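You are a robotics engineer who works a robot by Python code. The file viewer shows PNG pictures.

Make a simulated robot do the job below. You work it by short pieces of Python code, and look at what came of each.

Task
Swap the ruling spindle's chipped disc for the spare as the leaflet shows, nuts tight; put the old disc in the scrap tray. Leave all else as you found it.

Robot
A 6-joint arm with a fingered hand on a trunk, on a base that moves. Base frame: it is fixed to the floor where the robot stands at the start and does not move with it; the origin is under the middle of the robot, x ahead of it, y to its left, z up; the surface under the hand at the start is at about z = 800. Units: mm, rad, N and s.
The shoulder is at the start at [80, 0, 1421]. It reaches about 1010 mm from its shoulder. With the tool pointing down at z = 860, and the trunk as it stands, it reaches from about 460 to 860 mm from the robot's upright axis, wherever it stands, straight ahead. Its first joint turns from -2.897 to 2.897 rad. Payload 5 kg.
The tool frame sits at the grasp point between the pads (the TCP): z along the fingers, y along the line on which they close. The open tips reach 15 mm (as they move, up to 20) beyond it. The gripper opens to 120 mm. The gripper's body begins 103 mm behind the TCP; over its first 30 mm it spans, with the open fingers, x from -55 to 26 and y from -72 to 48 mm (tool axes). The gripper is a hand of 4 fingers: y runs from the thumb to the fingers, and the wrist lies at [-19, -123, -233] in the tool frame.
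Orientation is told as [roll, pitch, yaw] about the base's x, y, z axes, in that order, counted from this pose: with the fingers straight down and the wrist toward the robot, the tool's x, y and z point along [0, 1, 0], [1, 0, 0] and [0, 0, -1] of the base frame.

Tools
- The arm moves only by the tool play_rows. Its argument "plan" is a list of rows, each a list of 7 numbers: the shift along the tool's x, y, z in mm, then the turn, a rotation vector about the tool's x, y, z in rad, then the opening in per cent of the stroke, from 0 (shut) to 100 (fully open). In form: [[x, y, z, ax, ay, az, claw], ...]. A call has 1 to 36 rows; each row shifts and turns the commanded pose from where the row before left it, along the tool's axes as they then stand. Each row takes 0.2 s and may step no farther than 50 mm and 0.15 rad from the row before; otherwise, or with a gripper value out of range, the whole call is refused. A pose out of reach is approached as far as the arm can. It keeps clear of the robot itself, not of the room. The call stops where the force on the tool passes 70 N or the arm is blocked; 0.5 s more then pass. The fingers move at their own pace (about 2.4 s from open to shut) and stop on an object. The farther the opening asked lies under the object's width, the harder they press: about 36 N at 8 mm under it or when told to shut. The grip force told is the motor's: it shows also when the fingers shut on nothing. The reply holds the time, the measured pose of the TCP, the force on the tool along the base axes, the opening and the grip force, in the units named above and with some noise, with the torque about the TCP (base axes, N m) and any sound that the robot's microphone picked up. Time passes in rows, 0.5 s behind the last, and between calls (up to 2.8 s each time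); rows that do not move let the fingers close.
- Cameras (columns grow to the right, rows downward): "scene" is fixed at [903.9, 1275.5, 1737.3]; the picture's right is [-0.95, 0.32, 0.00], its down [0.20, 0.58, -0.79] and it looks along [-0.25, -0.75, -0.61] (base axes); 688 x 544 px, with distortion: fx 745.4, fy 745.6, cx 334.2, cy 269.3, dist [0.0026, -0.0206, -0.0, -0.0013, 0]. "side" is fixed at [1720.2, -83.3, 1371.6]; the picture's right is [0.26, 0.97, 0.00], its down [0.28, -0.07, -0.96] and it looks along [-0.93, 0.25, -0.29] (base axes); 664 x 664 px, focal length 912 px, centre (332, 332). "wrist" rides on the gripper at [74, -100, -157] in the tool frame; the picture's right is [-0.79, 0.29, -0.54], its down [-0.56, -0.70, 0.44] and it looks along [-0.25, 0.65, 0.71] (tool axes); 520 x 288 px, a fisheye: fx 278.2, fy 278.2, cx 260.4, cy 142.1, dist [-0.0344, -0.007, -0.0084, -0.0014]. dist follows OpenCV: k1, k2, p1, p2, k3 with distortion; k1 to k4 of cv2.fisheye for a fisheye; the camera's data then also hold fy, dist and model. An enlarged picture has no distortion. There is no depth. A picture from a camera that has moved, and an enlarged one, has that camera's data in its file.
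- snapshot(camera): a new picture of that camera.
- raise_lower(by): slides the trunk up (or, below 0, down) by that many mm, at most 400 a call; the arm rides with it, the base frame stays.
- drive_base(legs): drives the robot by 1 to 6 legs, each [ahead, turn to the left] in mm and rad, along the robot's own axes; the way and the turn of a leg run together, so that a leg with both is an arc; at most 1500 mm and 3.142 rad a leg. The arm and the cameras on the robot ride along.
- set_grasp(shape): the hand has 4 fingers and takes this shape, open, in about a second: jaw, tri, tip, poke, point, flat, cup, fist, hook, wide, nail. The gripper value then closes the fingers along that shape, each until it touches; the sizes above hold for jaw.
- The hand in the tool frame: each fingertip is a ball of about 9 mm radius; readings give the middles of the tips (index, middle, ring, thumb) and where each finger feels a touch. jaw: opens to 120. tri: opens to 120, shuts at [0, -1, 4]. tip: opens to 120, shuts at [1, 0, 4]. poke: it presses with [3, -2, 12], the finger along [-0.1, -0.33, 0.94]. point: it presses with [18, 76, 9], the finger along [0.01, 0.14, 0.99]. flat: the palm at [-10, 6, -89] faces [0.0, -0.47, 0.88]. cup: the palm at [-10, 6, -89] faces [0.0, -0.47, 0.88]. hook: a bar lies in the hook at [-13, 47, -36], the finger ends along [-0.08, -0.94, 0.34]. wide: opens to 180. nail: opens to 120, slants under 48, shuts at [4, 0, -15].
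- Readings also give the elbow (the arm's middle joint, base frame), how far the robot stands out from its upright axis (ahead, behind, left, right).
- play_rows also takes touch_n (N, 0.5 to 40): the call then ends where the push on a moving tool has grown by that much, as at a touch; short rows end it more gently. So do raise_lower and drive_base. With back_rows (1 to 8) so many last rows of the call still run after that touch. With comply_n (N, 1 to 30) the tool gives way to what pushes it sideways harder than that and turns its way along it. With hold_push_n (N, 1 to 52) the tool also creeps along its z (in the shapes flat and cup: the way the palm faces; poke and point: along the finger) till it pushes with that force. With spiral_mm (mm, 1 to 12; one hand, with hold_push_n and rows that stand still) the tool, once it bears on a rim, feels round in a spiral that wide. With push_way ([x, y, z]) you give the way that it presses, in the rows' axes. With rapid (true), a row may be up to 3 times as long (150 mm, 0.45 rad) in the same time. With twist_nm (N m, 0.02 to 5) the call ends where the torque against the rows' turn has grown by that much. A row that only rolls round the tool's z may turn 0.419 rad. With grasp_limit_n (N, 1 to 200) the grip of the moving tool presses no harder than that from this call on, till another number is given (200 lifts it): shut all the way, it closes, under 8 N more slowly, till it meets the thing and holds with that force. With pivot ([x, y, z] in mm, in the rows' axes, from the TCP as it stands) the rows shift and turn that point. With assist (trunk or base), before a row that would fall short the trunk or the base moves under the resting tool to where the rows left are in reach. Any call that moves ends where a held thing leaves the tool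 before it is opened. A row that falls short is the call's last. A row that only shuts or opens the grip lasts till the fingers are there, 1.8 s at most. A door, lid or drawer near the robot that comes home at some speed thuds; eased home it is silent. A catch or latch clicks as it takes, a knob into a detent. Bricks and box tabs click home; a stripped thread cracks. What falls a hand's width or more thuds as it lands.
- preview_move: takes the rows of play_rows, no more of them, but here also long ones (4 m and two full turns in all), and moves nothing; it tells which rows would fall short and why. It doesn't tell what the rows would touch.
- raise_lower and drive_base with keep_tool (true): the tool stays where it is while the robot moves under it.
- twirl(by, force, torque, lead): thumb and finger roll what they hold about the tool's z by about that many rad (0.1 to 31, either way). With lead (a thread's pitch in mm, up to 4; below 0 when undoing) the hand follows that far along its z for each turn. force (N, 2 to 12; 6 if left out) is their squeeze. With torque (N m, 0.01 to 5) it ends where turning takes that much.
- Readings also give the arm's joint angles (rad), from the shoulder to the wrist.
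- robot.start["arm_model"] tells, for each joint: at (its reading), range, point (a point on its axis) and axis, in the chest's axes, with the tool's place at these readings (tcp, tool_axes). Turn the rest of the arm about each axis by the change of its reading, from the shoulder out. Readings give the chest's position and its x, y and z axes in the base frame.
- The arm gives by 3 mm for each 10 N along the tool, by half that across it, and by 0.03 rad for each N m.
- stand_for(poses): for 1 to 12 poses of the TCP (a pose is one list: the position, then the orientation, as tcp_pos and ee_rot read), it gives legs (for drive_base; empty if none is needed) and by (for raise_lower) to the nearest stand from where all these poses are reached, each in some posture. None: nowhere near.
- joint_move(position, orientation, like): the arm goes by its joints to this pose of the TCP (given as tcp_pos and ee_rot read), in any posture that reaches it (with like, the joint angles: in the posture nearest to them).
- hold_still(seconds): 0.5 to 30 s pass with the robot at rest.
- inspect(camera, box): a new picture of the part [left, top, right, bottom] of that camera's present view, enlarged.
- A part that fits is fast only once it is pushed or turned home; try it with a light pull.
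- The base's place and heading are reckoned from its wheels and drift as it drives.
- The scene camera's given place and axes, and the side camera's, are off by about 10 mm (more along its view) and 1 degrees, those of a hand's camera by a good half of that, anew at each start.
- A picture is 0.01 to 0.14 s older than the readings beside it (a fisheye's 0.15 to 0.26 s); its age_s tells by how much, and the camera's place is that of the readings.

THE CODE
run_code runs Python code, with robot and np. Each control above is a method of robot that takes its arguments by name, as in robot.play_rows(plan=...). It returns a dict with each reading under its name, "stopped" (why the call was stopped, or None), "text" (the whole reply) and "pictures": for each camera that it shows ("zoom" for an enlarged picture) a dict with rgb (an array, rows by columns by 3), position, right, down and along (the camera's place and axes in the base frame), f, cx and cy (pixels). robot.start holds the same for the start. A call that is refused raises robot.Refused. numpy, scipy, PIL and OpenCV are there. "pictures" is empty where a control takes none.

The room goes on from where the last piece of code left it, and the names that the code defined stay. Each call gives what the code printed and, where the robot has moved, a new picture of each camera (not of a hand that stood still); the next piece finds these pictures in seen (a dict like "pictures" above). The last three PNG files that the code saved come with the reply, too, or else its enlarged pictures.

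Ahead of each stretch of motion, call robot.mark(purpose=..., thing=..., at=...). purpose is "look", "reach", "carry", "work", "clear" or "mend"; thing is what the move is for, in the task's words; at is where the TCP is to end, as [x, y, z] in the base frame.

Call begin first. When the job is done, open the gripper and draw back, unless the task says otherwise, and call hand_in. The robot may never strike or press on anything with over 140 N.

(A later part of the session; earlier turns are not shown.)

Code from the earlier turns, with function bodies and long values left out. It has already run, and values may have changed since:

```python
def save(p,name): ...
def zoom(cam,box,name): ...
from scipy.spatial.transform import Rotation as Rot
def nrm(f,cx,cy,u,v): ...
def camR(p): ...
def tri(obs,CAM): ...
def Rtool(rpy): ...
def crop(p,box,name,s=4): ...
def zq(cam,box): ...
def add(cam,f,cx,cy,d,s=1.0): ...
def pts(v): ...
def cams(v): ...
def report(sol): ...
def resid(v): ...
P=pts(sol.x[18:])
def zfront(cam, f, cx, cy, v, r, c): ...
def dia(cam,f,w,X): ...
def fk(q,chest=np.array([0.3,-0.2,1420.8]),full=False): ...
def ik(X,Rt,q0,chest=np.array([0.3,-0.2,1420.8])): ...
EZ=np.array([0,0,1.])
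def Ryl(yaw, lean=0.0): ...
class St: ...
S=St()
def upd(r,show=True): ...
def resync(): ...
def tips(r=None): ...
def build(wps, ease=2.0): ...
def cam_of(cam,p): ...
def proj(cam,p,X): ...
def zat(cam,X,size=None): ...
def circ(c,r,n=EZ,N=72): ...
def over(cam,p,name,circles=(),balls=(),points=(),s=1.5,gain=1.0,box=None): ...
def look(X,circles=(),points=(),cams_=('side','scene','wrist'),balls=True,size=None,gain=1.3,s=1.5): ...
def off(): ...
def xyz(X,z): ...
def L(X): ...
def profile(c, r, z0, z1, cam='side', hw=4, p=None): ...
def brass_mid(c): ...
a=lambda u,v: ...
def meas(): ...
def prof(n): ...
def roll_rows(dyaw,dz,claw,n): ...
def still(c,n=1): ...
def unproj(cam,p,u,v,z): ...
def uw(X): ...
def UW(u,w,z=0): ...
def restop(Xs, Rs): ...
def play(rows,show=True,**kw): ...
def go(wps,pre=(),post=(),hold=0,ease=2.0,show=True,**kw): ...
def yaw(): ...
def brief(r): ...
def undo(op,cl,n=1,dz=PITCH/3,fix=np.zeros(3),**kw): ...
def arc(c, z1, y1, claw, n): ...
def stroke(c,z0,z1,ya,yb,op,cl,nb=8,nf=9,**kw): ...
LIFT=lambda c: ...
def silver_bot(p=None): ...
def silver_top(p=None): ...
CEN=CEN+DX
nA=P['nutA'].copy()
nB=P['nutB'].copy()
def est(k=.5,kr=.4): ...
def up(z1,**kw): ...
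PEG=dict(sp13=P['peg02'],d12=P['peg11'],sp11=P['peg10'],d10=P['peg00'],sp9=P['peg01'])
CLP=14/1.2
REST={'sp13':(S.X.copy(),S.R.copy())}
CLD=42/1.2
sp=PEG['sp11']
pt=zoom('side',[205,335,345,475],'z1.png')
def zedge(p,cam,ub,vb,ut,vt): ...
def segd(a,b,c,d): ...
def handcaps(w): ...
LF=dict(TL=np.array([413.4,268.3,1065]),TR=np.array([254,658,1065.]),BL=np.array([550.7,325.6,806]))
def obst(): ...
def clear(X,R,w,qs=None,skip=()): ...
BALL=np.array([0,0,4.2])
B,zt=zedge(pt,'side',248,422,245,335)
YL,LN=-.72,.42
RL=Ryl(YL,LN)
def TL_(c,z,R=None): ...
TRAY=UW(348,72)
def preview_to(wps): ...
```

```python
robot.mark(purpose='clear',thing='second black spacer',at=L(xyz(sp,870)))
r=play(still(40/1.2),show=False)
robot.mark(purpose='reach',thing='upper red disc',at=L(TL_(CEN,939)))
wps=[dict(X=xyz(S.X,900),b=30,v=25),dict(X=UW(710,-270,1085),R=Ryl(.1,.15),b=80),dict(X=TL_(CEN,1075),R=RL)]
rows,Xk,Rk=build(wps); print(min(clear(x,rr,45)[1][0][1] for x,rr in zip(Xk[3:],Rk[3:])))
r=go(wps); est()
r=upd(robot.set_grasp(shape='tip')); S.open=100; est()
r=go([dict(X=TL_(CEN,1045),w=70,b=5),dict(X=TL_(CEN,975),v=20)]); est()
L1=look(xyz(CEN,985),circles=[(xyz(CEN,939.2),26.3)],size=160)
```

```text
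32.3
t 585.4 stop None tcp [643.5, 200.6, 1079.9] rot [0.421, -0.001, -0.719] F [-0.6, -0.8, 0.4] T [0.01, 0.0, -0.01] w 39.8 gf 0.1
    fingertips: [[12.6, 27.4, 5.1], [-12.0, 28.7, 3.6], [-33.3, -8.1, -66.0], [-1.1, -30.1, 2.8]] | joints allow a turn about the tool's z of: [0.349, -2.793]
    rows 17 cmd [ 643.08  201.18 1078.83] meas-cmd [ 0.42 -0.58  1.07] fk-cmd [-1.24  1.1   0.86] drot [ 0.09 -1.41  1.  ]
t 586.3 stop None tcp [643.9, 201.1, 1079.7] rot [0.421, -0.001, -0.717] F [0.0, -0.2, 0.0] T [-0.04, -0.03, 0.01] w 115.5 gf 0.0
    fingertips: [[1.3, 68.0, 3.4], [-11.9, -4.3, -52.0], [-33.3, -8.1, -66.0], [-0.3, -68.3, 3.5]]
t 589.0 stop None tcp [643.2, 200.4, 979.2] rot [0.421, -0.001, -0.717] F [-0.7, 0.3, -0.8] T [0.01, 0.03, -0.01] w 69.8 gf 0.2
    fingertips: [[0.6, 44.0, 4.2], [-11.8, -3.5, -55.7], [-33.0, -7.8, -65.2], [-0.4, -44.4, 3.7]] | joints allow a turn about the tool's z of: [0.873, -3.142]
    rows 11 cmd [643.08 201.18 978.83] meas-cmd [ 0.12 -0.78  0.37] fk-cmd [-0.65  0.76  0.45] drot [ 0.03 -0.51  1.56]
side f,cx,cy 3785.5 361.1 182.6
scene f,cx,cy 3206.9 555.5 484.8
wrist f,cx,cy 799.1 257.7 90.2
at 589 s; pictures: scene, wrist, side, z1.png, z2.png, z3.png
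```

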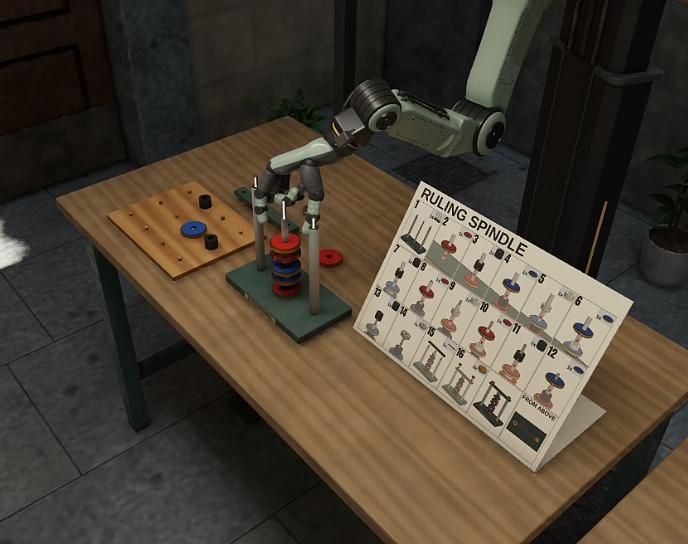

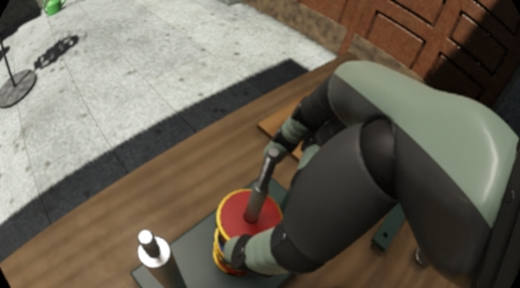

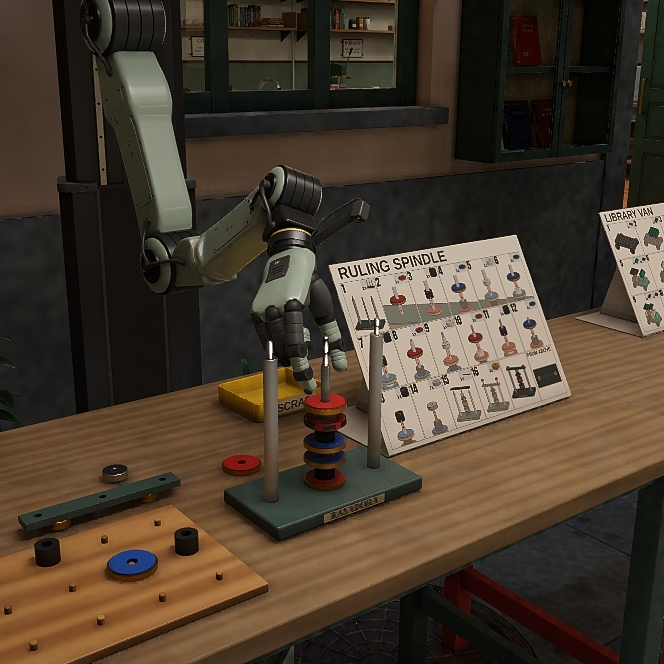

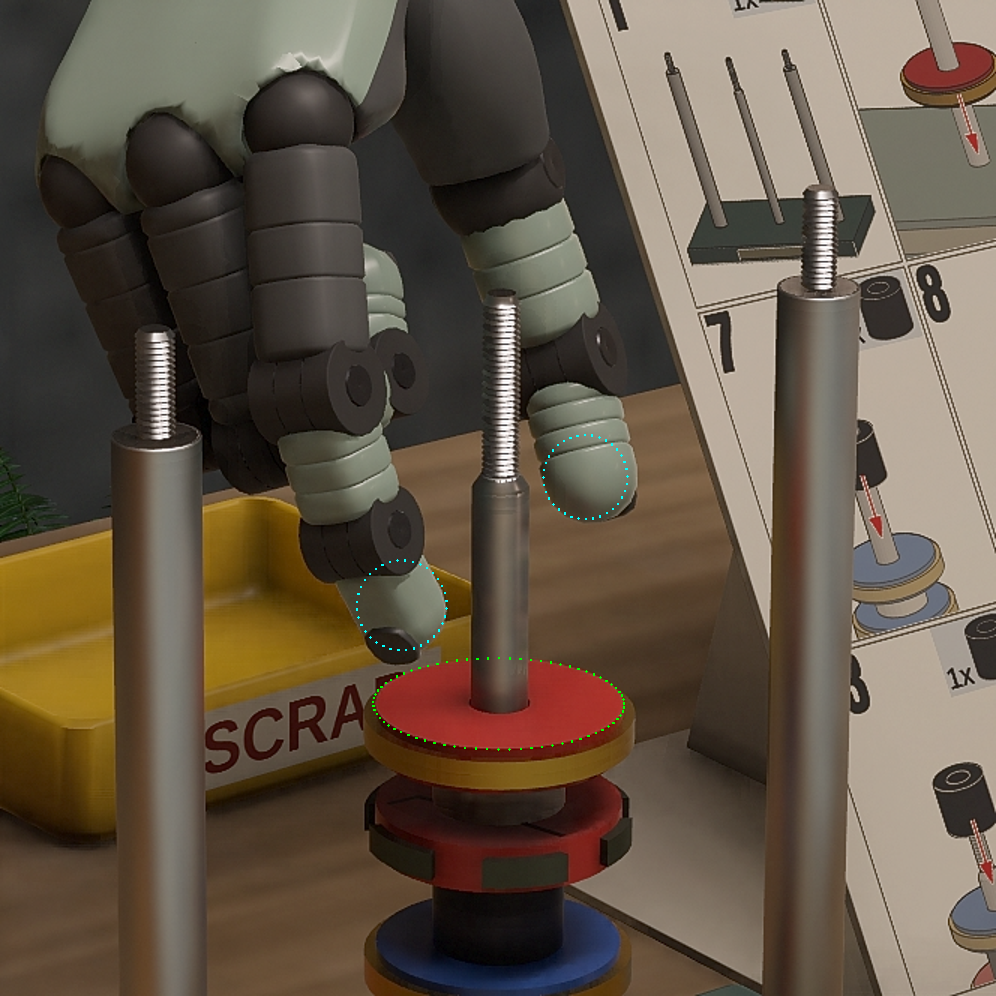

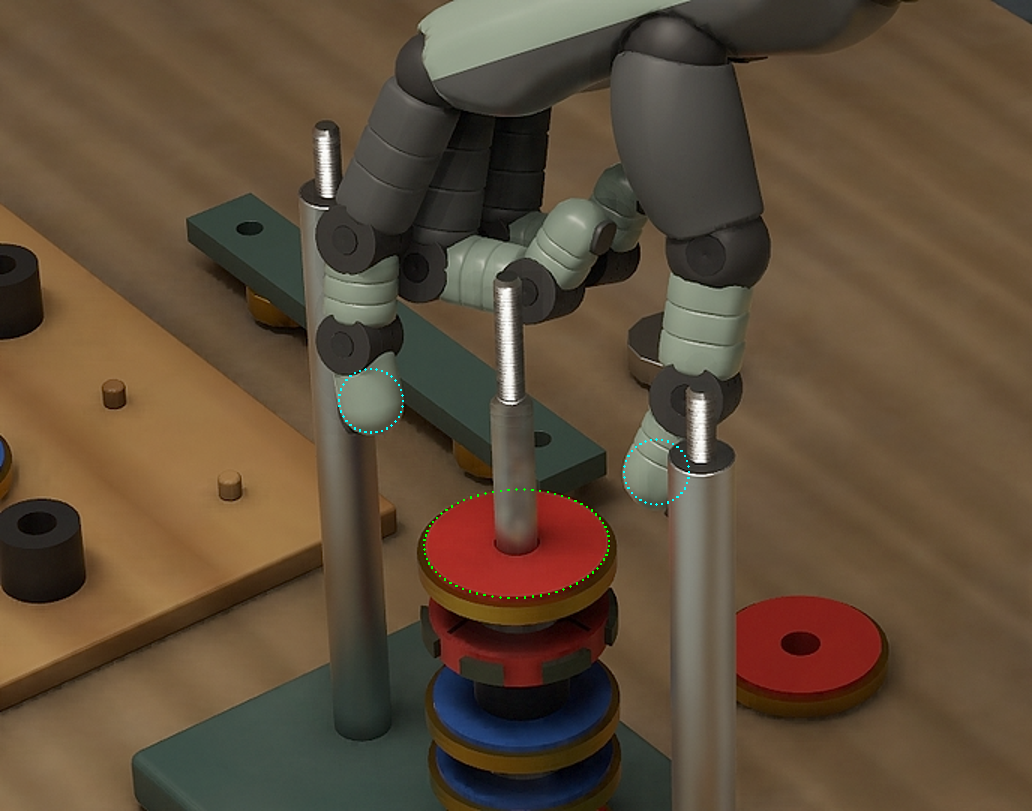

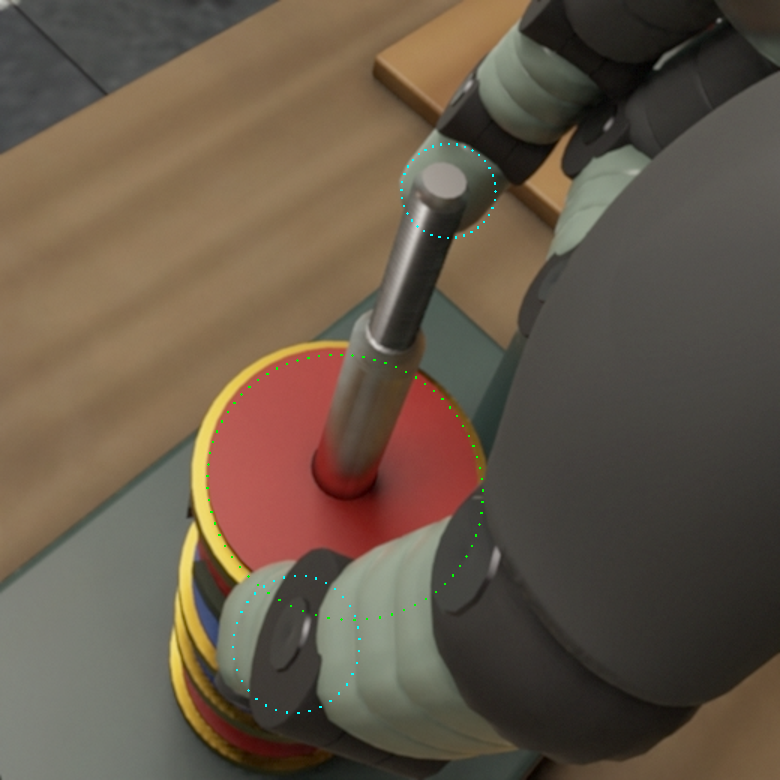

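```python
r=go([dict(X=TL_(CEN,938.7),R=RL,v=14)],post=still(CLD,2),grasp_limit_n=10); est(.3)
sp=PEG['d10']
robot.mark(purpose='carry',thing='upper red disc',at=L(TL_(sp,822)))
if not r['stopped'] and np.linalg.norm(r['contact_force'])<5:
    r=up(TL_(CEN,1043)[2]); est()
L1=look(xyz(CEN,1035),circles=[(xyz(CEN,1043.5),26.3),(xyz(CEN,1043.5),6.4)],balls=False)
```

```text
t 591.8 stop None tcp [644.3, 201.4, 941.7] rot [0.421, -0.001, -0.717] F [0.6, 0.4, 0.5] T [0.0, 0.0, -0.01] w 51.6 gf 9.6
    mean force: [0.01, 0.05, 0.26] | fingertips: [[-0.6, 33.9, 4.5], [-12.5, -5.1, -65.1], [-33.4, -7.7, -74.1], [0.4, -35.9, 3.8]] | touch: [[0.6, 27.9, 5.1], -, -, [-0.7, -28.2, 3.6]] | joints allow a turn about the tool's z of: [1.047, -3.316]
    rows 7 cmd [643.08 201.18 942.53] meas-cmd [ 1.22  0.22 -0.83] fk-cmd [-0.09  1.85 -0.2 ] drot [ 0.09 -1.41  3.  ]
t 596.9 stop None tcp [644.5, 200.7, 1046.2] rot [0.421, -0.001, -0.717] F [0.0, -0.6, -0.6] T [0.02, 0.01, 0.0] w 51.0 gf 10.0
    fingertips: [[-0.6, 33.9, 4.5], [-10.9, -2.7, -70.2], [-32.5, -4.9, -77.8], [-1.0, -36.1, 3.7]] | touch: [[0.9, 27.8, 4.5], -, -, [-2.1, -27.6, 3.4]] | joints allow a turn about the tool's z of: [0.524, -2.793]
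    rows 23 cmd [ 643.25  201.49 1046.83] meas-cmd [ 1.25 -0.79 -0.63] fk-cmd [-0.43  0.36 -0.41] drot [ 0.06 -0.85  1.8 ]
side f,cx,cy 5506.1 368.2 338.0
scene f,cx,cy 4500.9 646.8 710.1
wrist f,cx,cy 1002.1 269.9 11.1
at 597 s; pictures: scene, wrist, side, z1.png, z2.png, z3.png
```

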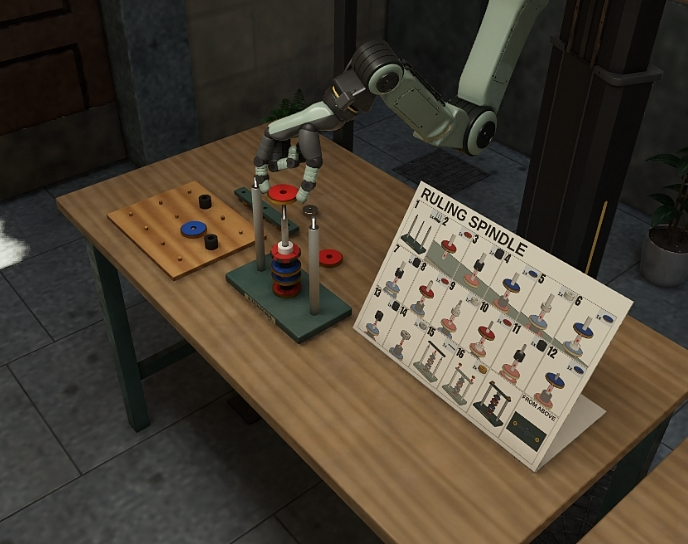

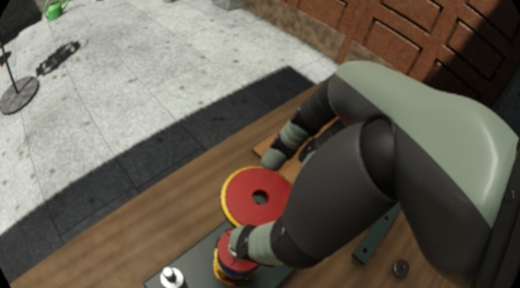

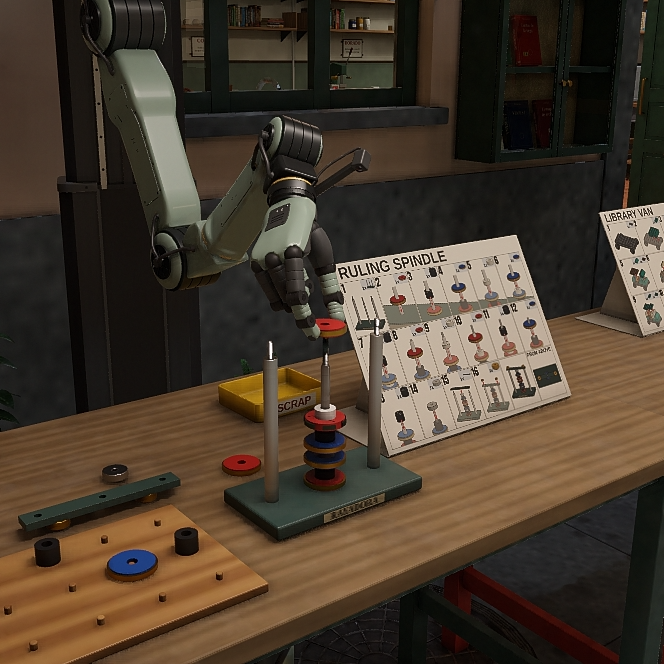

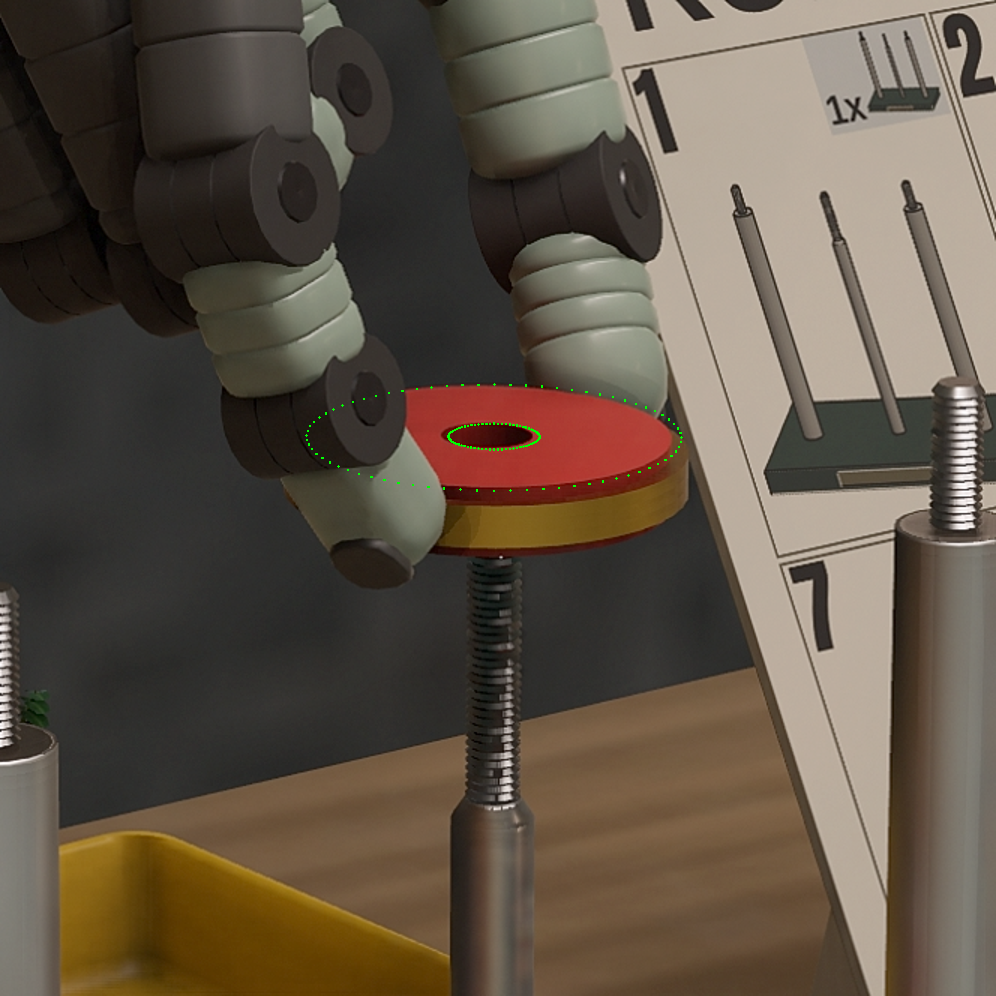

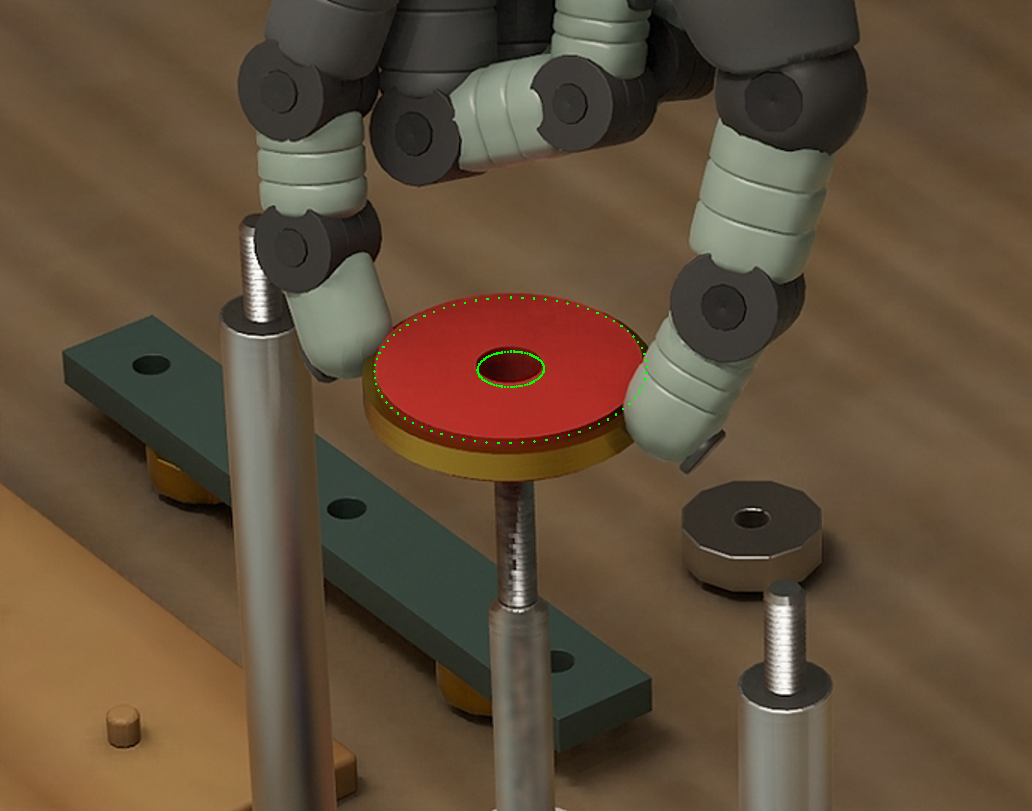

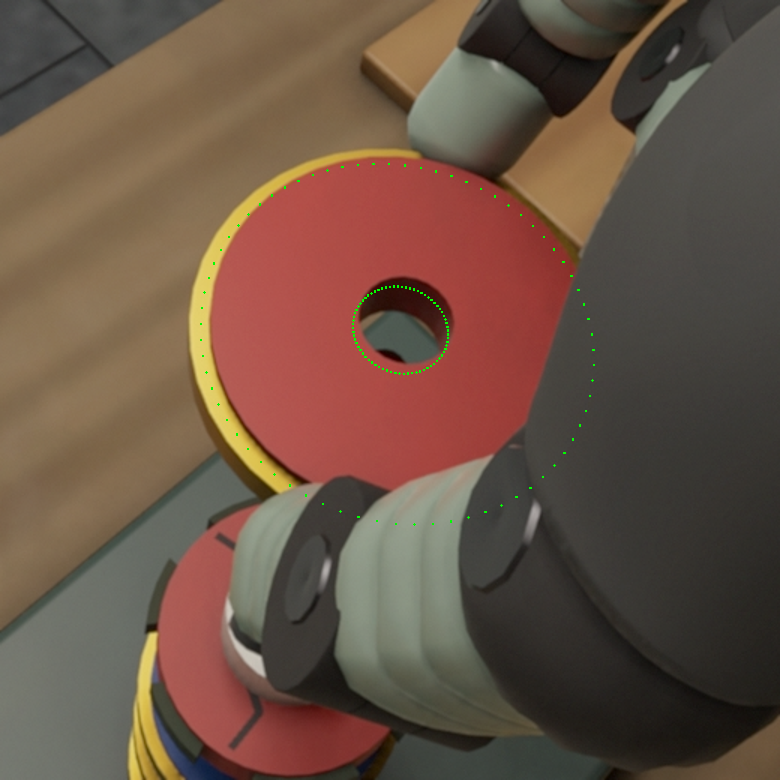

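```python
def check(wps,w,skip=()):
    rows,Xk,Rk=build(wps); res=[clear(x,rr,w,skip=skip) for x,rr in zip(Xk,Rk)]
    i=int(np.argmin([c[1][0][1] for c in res])); print('check: rows',len(rows),'ik',max(c[0] for c in res),'min',res[i][1][0],'row',i)
wps=[dict(X=TL_(CEN,1068),b=12,v=14),dict(X=TL_(UW(630,-250),1068),b=60),dict(X=TL_(sp,895),b=50),dict(X=TL_(sp,832.5),v=22)]
check(wps,53); r=go(wps); est()
p=zat('side',xyz(sp,825)); over('side',p,'z1.png',[(xyz(sp,833),6.4)],gain=1.3,s=1)
r=go([dict(X=TL_(sp,817),v=4)],ease=0,touch_n=2)
REST['d10']=(S.X.copy(),S.R.copy()); zb=(S.X+S.R@BALL)[2]; print('ball z',zb)
if r['stopped'] and zb<824.5:
    robot.mark(purpose='clear',thing='upper red disc',at=L(TL_(sp,870)))
    r=play(still(66/1.2),show=False)
    robot.mark(purpose='reach',thing='white spacer',at=L(TL_(CEN,927.5)))
    wps=[dict(X=xyz(S.X,885),b=30,v=25),dict(X=TL_(UW(630,-260),1080),b=80,w=50),dict(X=TL_(CEN,1078),b=30,w=42),dict(X=TL_(CEN,927.7),v=22)]
    check(wps,50); r=go(wps); est()
    p=zat('scene',xyz(CEN,950)); over('scene',p,'z2.png',[(xyz(CEN,929.5),14)],tips()[[0,3]],gain=1.3)
    p=zat('side',xyz(CEN,960),160); over('side',p,'z3.png',[(xyz(CEN,929.5),14)],tips()[[0,3]],gain=1.3)
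```

```text
check: rows 18 ik 0.0 min (('idx', 'studA'), 20.6) row 4
t 600.9 stop None tcp [684.2, -23.3, 835.5] rot [0.423, -0.001, -0.722] F [0.3, -1.3, -0.1] T [-0.01, -0.02, -0.02] w 51.0 gf 10.3
    fingertips: [[-0.6, 33.9, 4.5], [-10.9, -2.7, -70.2], [-32.5, -4.9, -77.8], [0.0, -34.8, 3.6]] | touch: [[0.7, 28.0, 5.8], -, -, [-1.9, -27.7, 3.2]] | joints allow a turn about the tool's z of: [2.618, -2.618]
    rows 18 cmd [684.92 -24.05 836.33] meas-cmd [-0.72  0.75 -0.83] fk-cmd [-0.87  2.   -0.78] drot [ 1.54 -1.83 -3.92]
t 602.2 stop stopped in row 4: the force on the tool changed by as much as was asked; the commanded pose now lies on the row's line, as far along as the tool got tcp [685.5, -23.5, 827.1] rot [0.423, 0.001, -0.722] F [0.3, -0.3, 0.2] T [0.02, 0.0, 0.0] w 51.3 gf 9.7
    fingertips: [[-0.6, 33.9, 4.5], [-10.9, -2.7, -70.2], [-32.5, -4.9, -77.8], [-0.2, -35.1, 3.4]] | touch: [[1.0, 27.9, 5.2], -, -, [-0.8, -27.7, 2.5]] | joints allow a turn about the tool's z of: [2.443, -2.618] | stopped in row 4: the force on the tool changed by as much as was asked; the commanded pose now lies on the row's line, as far along as the tool got
    rows 4 cmd [684.74 -23.74 827.82] meas-cmd [ 0.76  0.24 -0.72] fk-cmd [-0.74  0.86  0.58] drot [ 2.24  0.41 -2.35]
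ball z 823.9842929441917
check: rows 22 ik 0.0 min (('mid', 'shaft'), 12.8) row 20
t 608.5 stop None tcp [642.5, 200.8, 930.9] rot [0.42, 0.005, -0.719] F [0.6, 0.2, 0.5] T [-0.01, 0.01, -0.01] w 43.1 gf 0.1
    fingertips: [[-0.1, 31.3, 5.0], [-12.0, -5.0, -56.1], [-33.4, -7.8, -66.9], [0.3, -30.9, 3.7]] | joints allow a turn about the tool's z of: [1.047, -3.316]
    rows 22 cmd [643.08 201.18 931.53] meas-cmd [-0.58 -0.38 -0.63] fk-cmd [-1.25  0.45 -0.93] drot [2.62 5.4  0.65]
at 608 s; pictures: scene, wrist, side, z1.png, z2.png, z3.png
```

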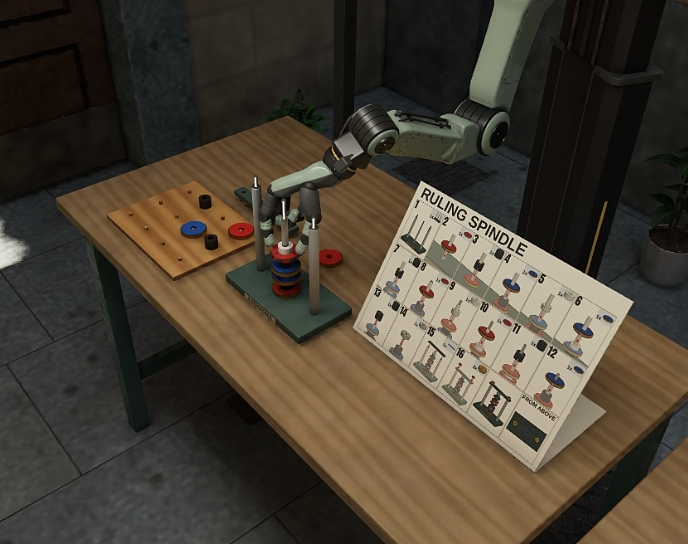

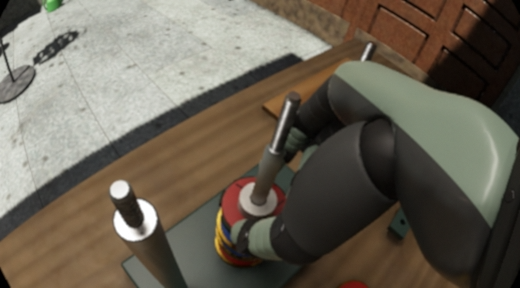

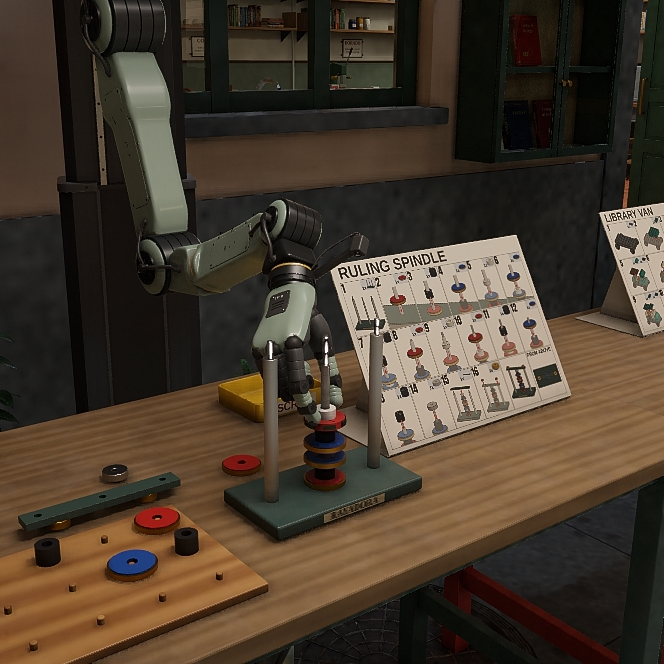

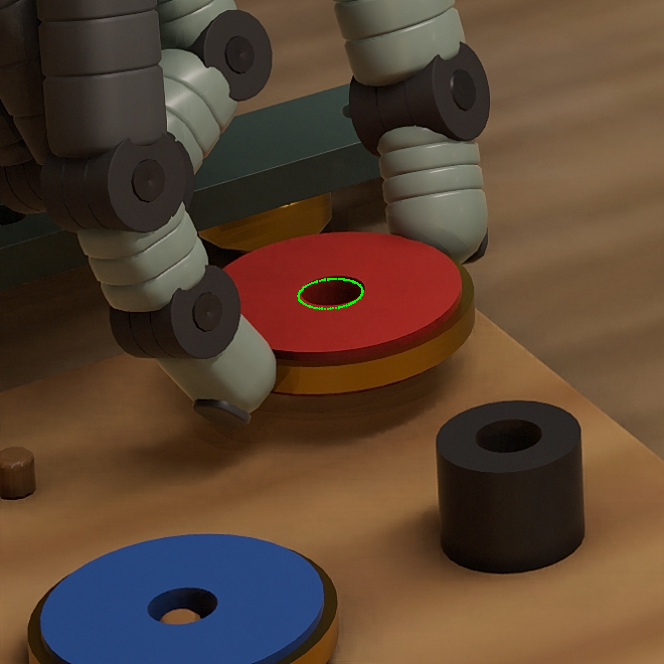

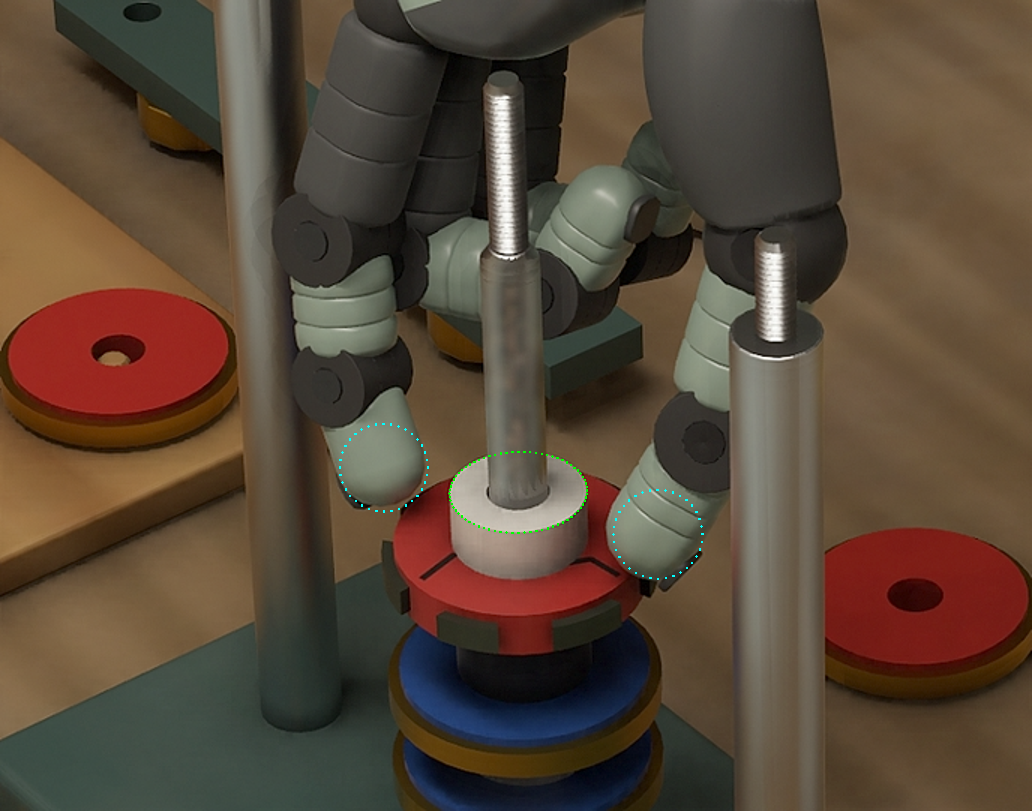

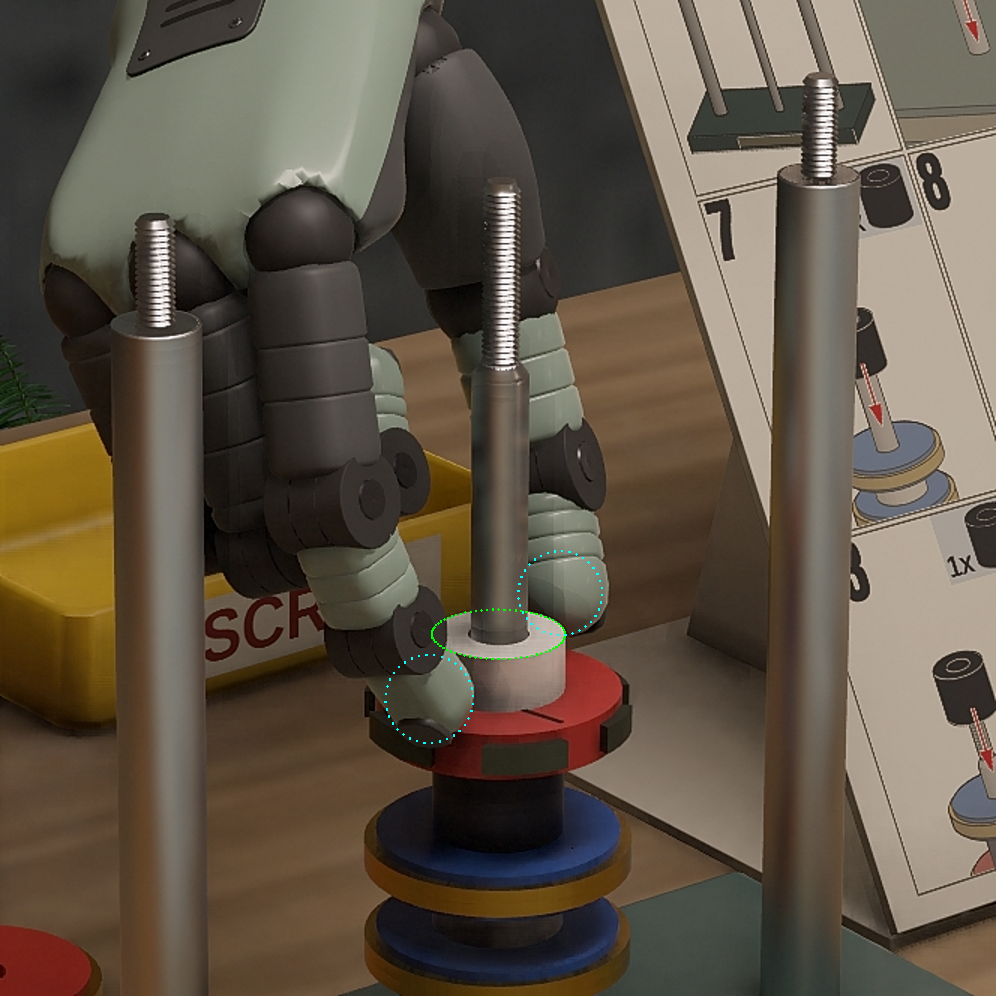

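```python
r=go([dict(X=TL_(CEN,928.4),R=RL,v=14)],ease=0,post=still(CLP,2),grasp_limit_n=9); est(.3)
sp=PEG['sp9']
robot.mark(purpose='carry',thing='white spacer',at=L(TL_(sp,824)))
if not r['stopped'] and np.linalg.norm(r['contact_force'])<5:
    r=up(TL_(CEN,1045)[2]); est()
L1=look(xyz(CEN,1035),circles=[(xyz(CEN,1046.1),14),(xyz(CEN,1046.1),6.4)],balls=False,cams_=('side','scene'))
```

```text
t 609.9 stop None tcp [642.7, 203.1, 932.8] rot [0.419, 0.007, -0.719] F [-1.8, 2.1, 1.1] T [0.04, 0.04, -0.02] w 25.6 gf 9.3
    mean force: [-1.68, 1.27, 0.11] | fingertips: [[0.6, 19.7, 3.9], [-11.8, -3.9, -62.9], [-33.2, -7.5, -72.5], [0.1, -25.4, 4.3]] | touch: [[0.6, 12.8, 4.9], -, -, [-6.4, -28.4, 14.4]] | joints allow a turn about the tool's z of: [1.047, -3.316]
    rows 3 cmd [643.08 201.18 932.23] meas-cmd [-0.38  1.92  0.57] fk-cmd [-1.19  1.29 -0.21] drot [3.86 5.92 1.  ]
t 610.8 stop stopped in row 3: the held thing left the tool; the commanded pose is now the measured one tcp [642.8, 201.8, 934.4] rot [0.419, 0.009, -0.719] F [-0.8, 1.0, 1.8] T [0.02, 0.0, -0.01] w 25.3 gf 9.1
    fingertips: [[1.4, 18.8, 4.2], [-12.0, -1.9, -69.6], [-32.9, -5.3, -78.0], [1.1, -21.6, 2.6]] | touch: [[0.9, 12.0, 4.9], -, -, [-1.3, -13.1, 5.3]] | joints allow a turn about the tool's z of: [1.047, -3.316] | stopped in row 3: the held thing left the tool; the commanded pose is now the measured one
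    rows 25 cmd [642.93 201.58 934.41] meas-cmd [-0.13  0.22 -0.01] fk-cmd [-0.76  0.57 -0.04] drot [5.18 7.43 1.  ]
side f,cx,cy 5506.1 368.2 338.0
scene f,cx,cy 4500.9 646.8 710.1
at 611 s; pictures: scene, wrist, side, z1.png, z2.png
```

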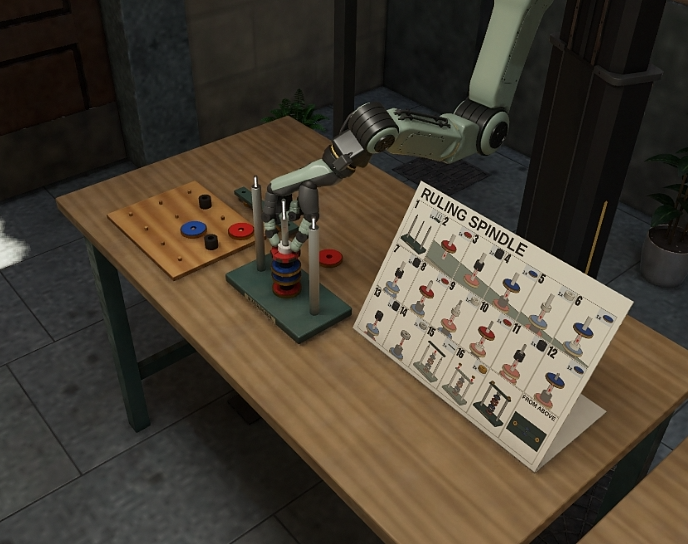

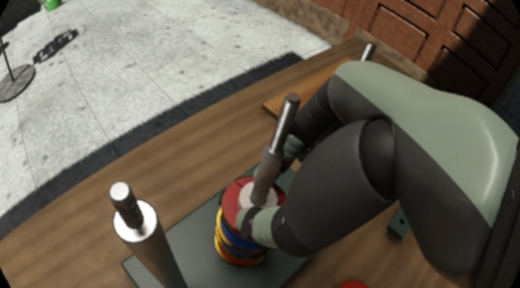

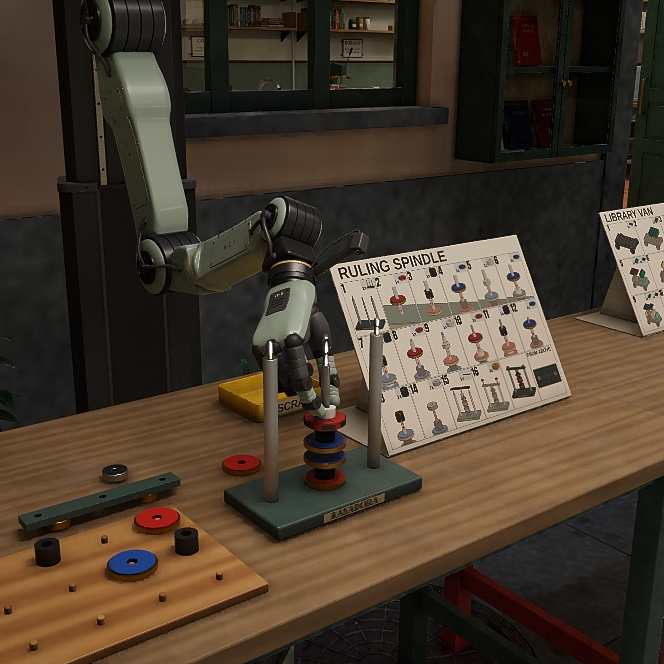

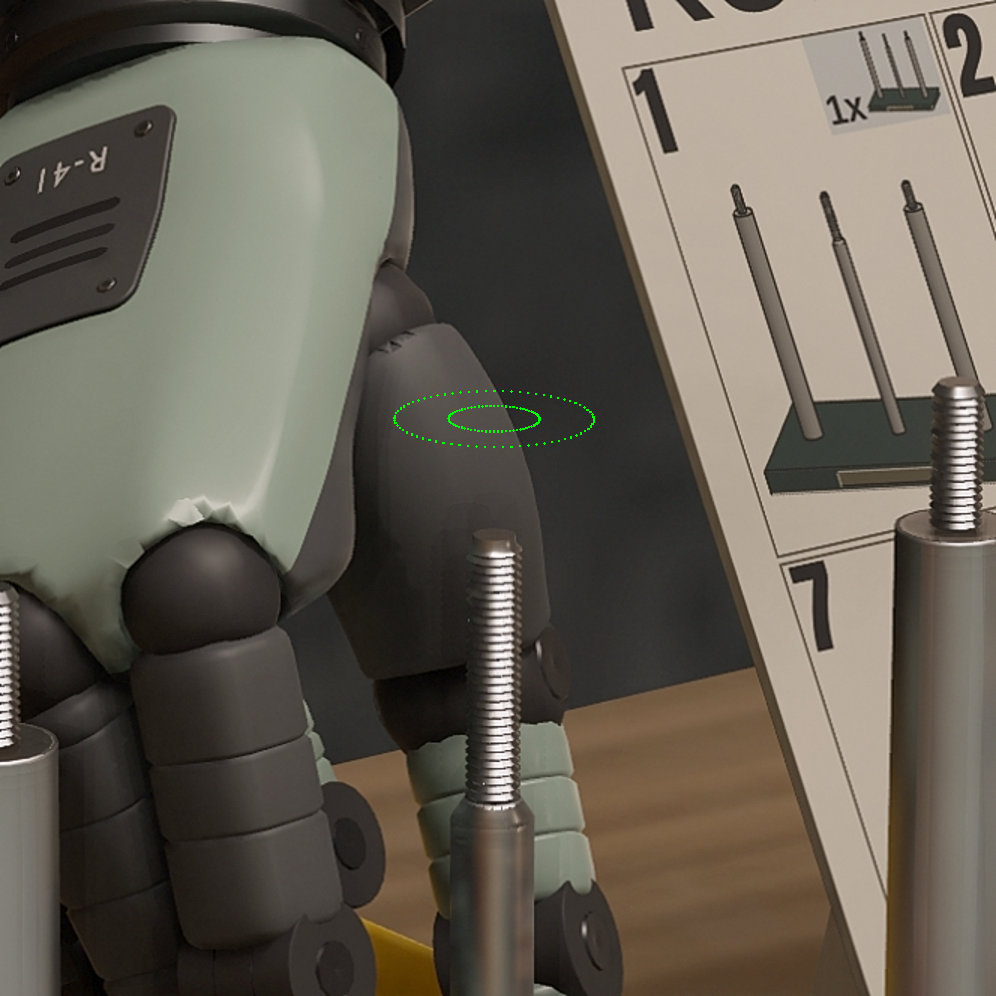

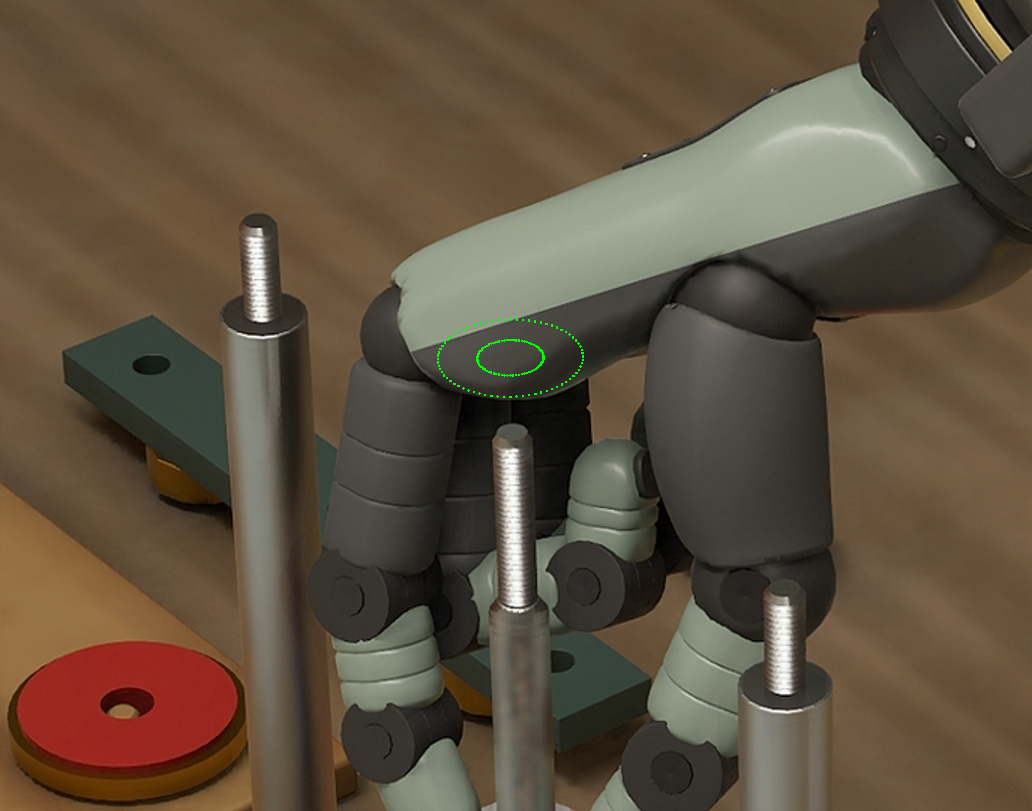

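```python
L1=look(xyz(CEN,935),circles=[(xyz(CEN,929.5),14)])
```

```text
side f,cx,cy 5506.1 374.3 -102.6
scene f,cx,cy 4500.9 640.8 432.5
wrist f,cx,cy 1012.6 261.3 42.6
at 611 s; pictures: z1.png, z2.png, z3.png
```

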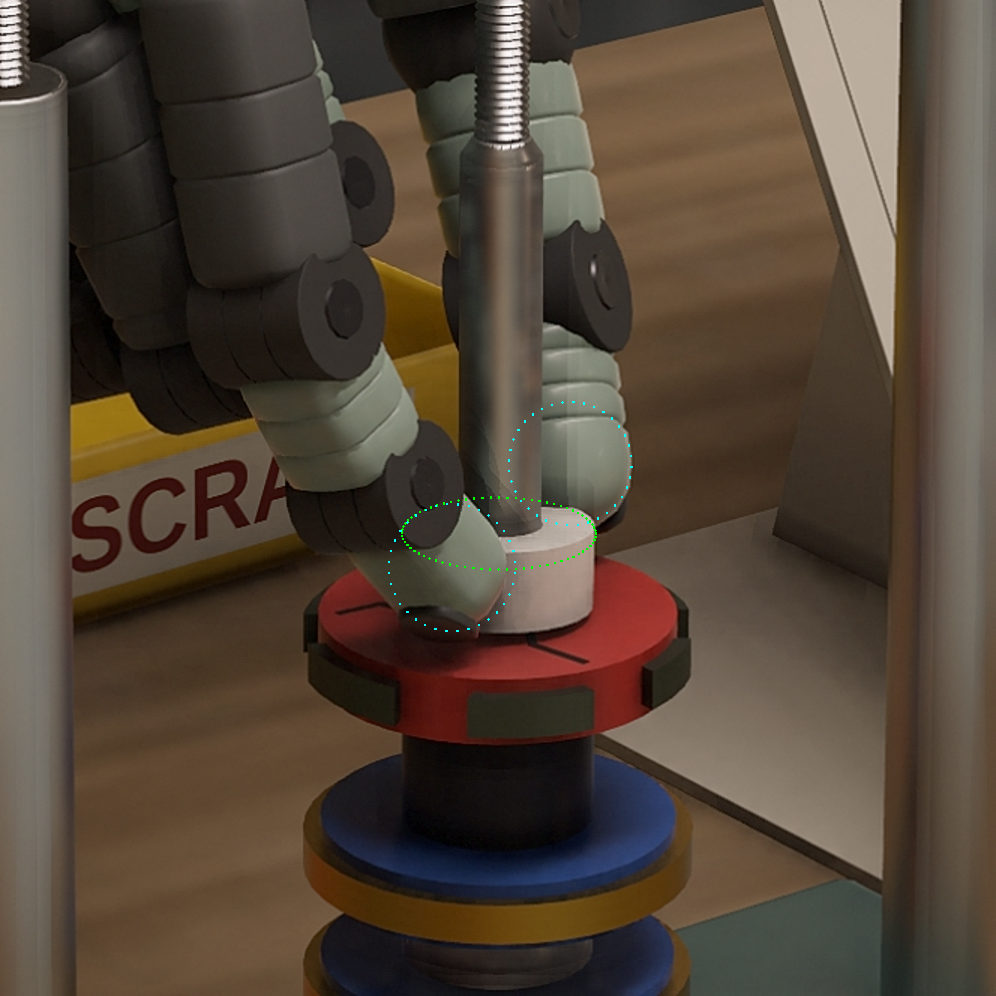

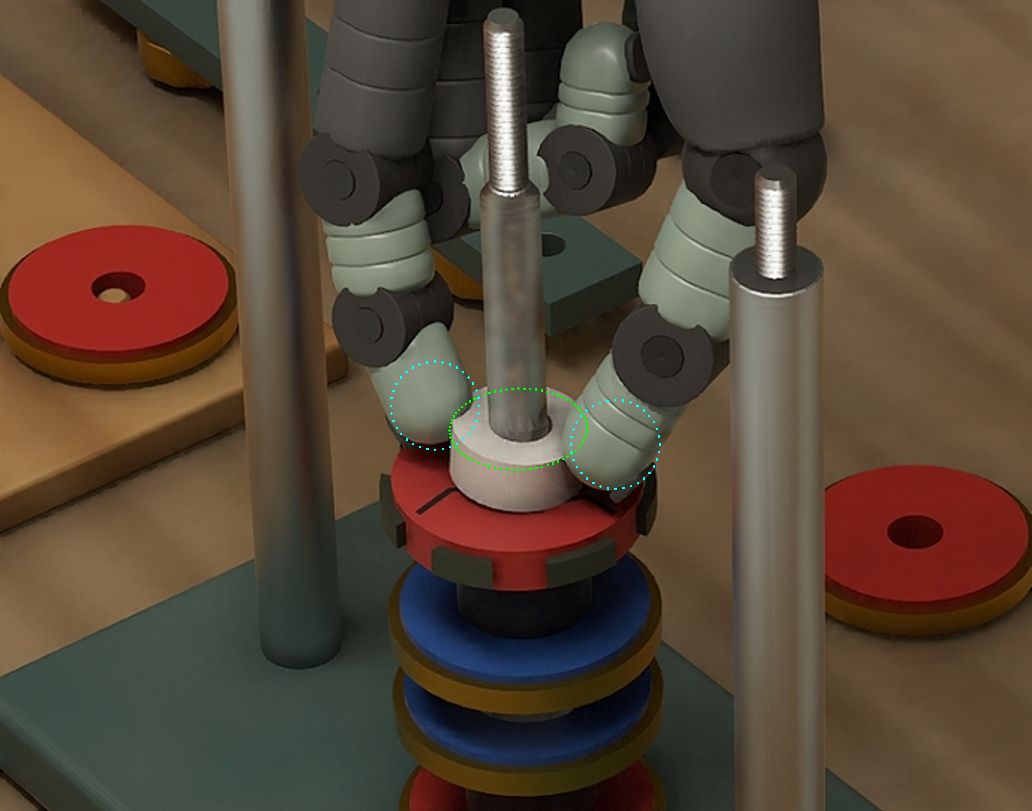

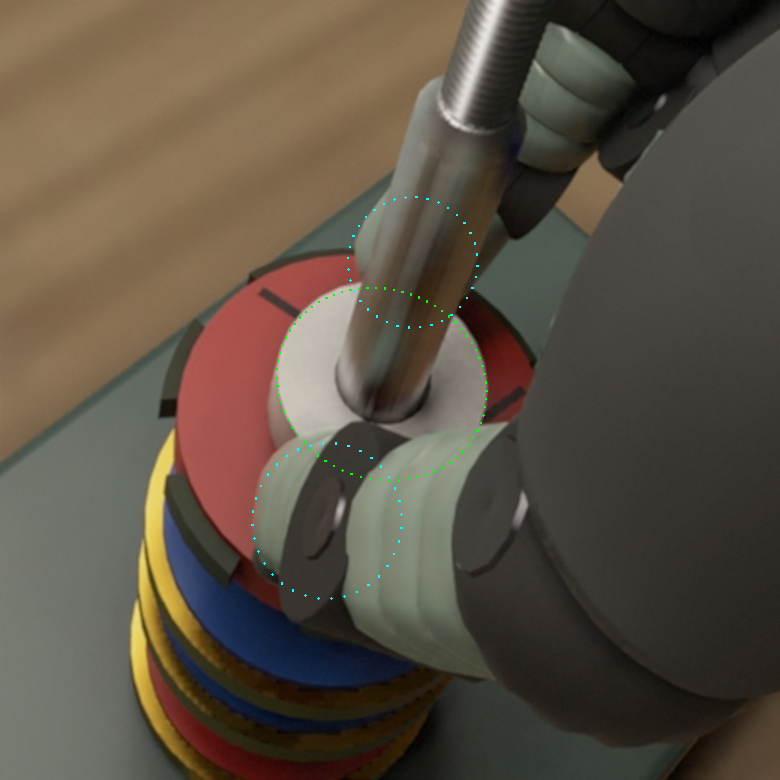

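```python
r=go([dict(X=TL_(CEN,1047),R=RL,v=5)],ease=1.5,touch_n=5); est()
L1=look(S.X,circles=[(xyz(CEN,1046),14),(xyz(CEN,1046),6.4)],balls=False)
```

```text
t 615.8 stop stopped in row 23: the held thing left the tool; the commanded pose is now the measured one tcp [642.7, 200.3, 1032.8] rot [0.42, 0.008, -0.719] F [0.2, -0.1, 0.0] T [-0.01, -0.02, 0.0] w 11.4 gf 0.1
    fingertips: [[1.7, 16.6, 5.9], [-10.4, -5.5, -55.5], [-33.6, -8.7, -66.4], [-0.1, -16.9, 4.0]] | joints allow a turn about the tool's z of: [0.524, -2.967] | stopped in row 23: the held thing left the tool; the commanded pose is now the measured one
    rows 25 cmd [ 643.03  201.27 1033.1 ] meas-cmd [-0.33 -0.97 -0.3 ] fk-cmd [-0.4   0.33  0.19] drot [4.96 5.57 0.94]
side f,cx,cy 5506.1 380.3 332.0
scene f,cx,cy 4500.9 646.8 710.1
wrist f,cx,cy 1007.9 253.1 30.8
at 616 s; pictures: scene, wrist, side, z1.png, z2.png, z3.png
```

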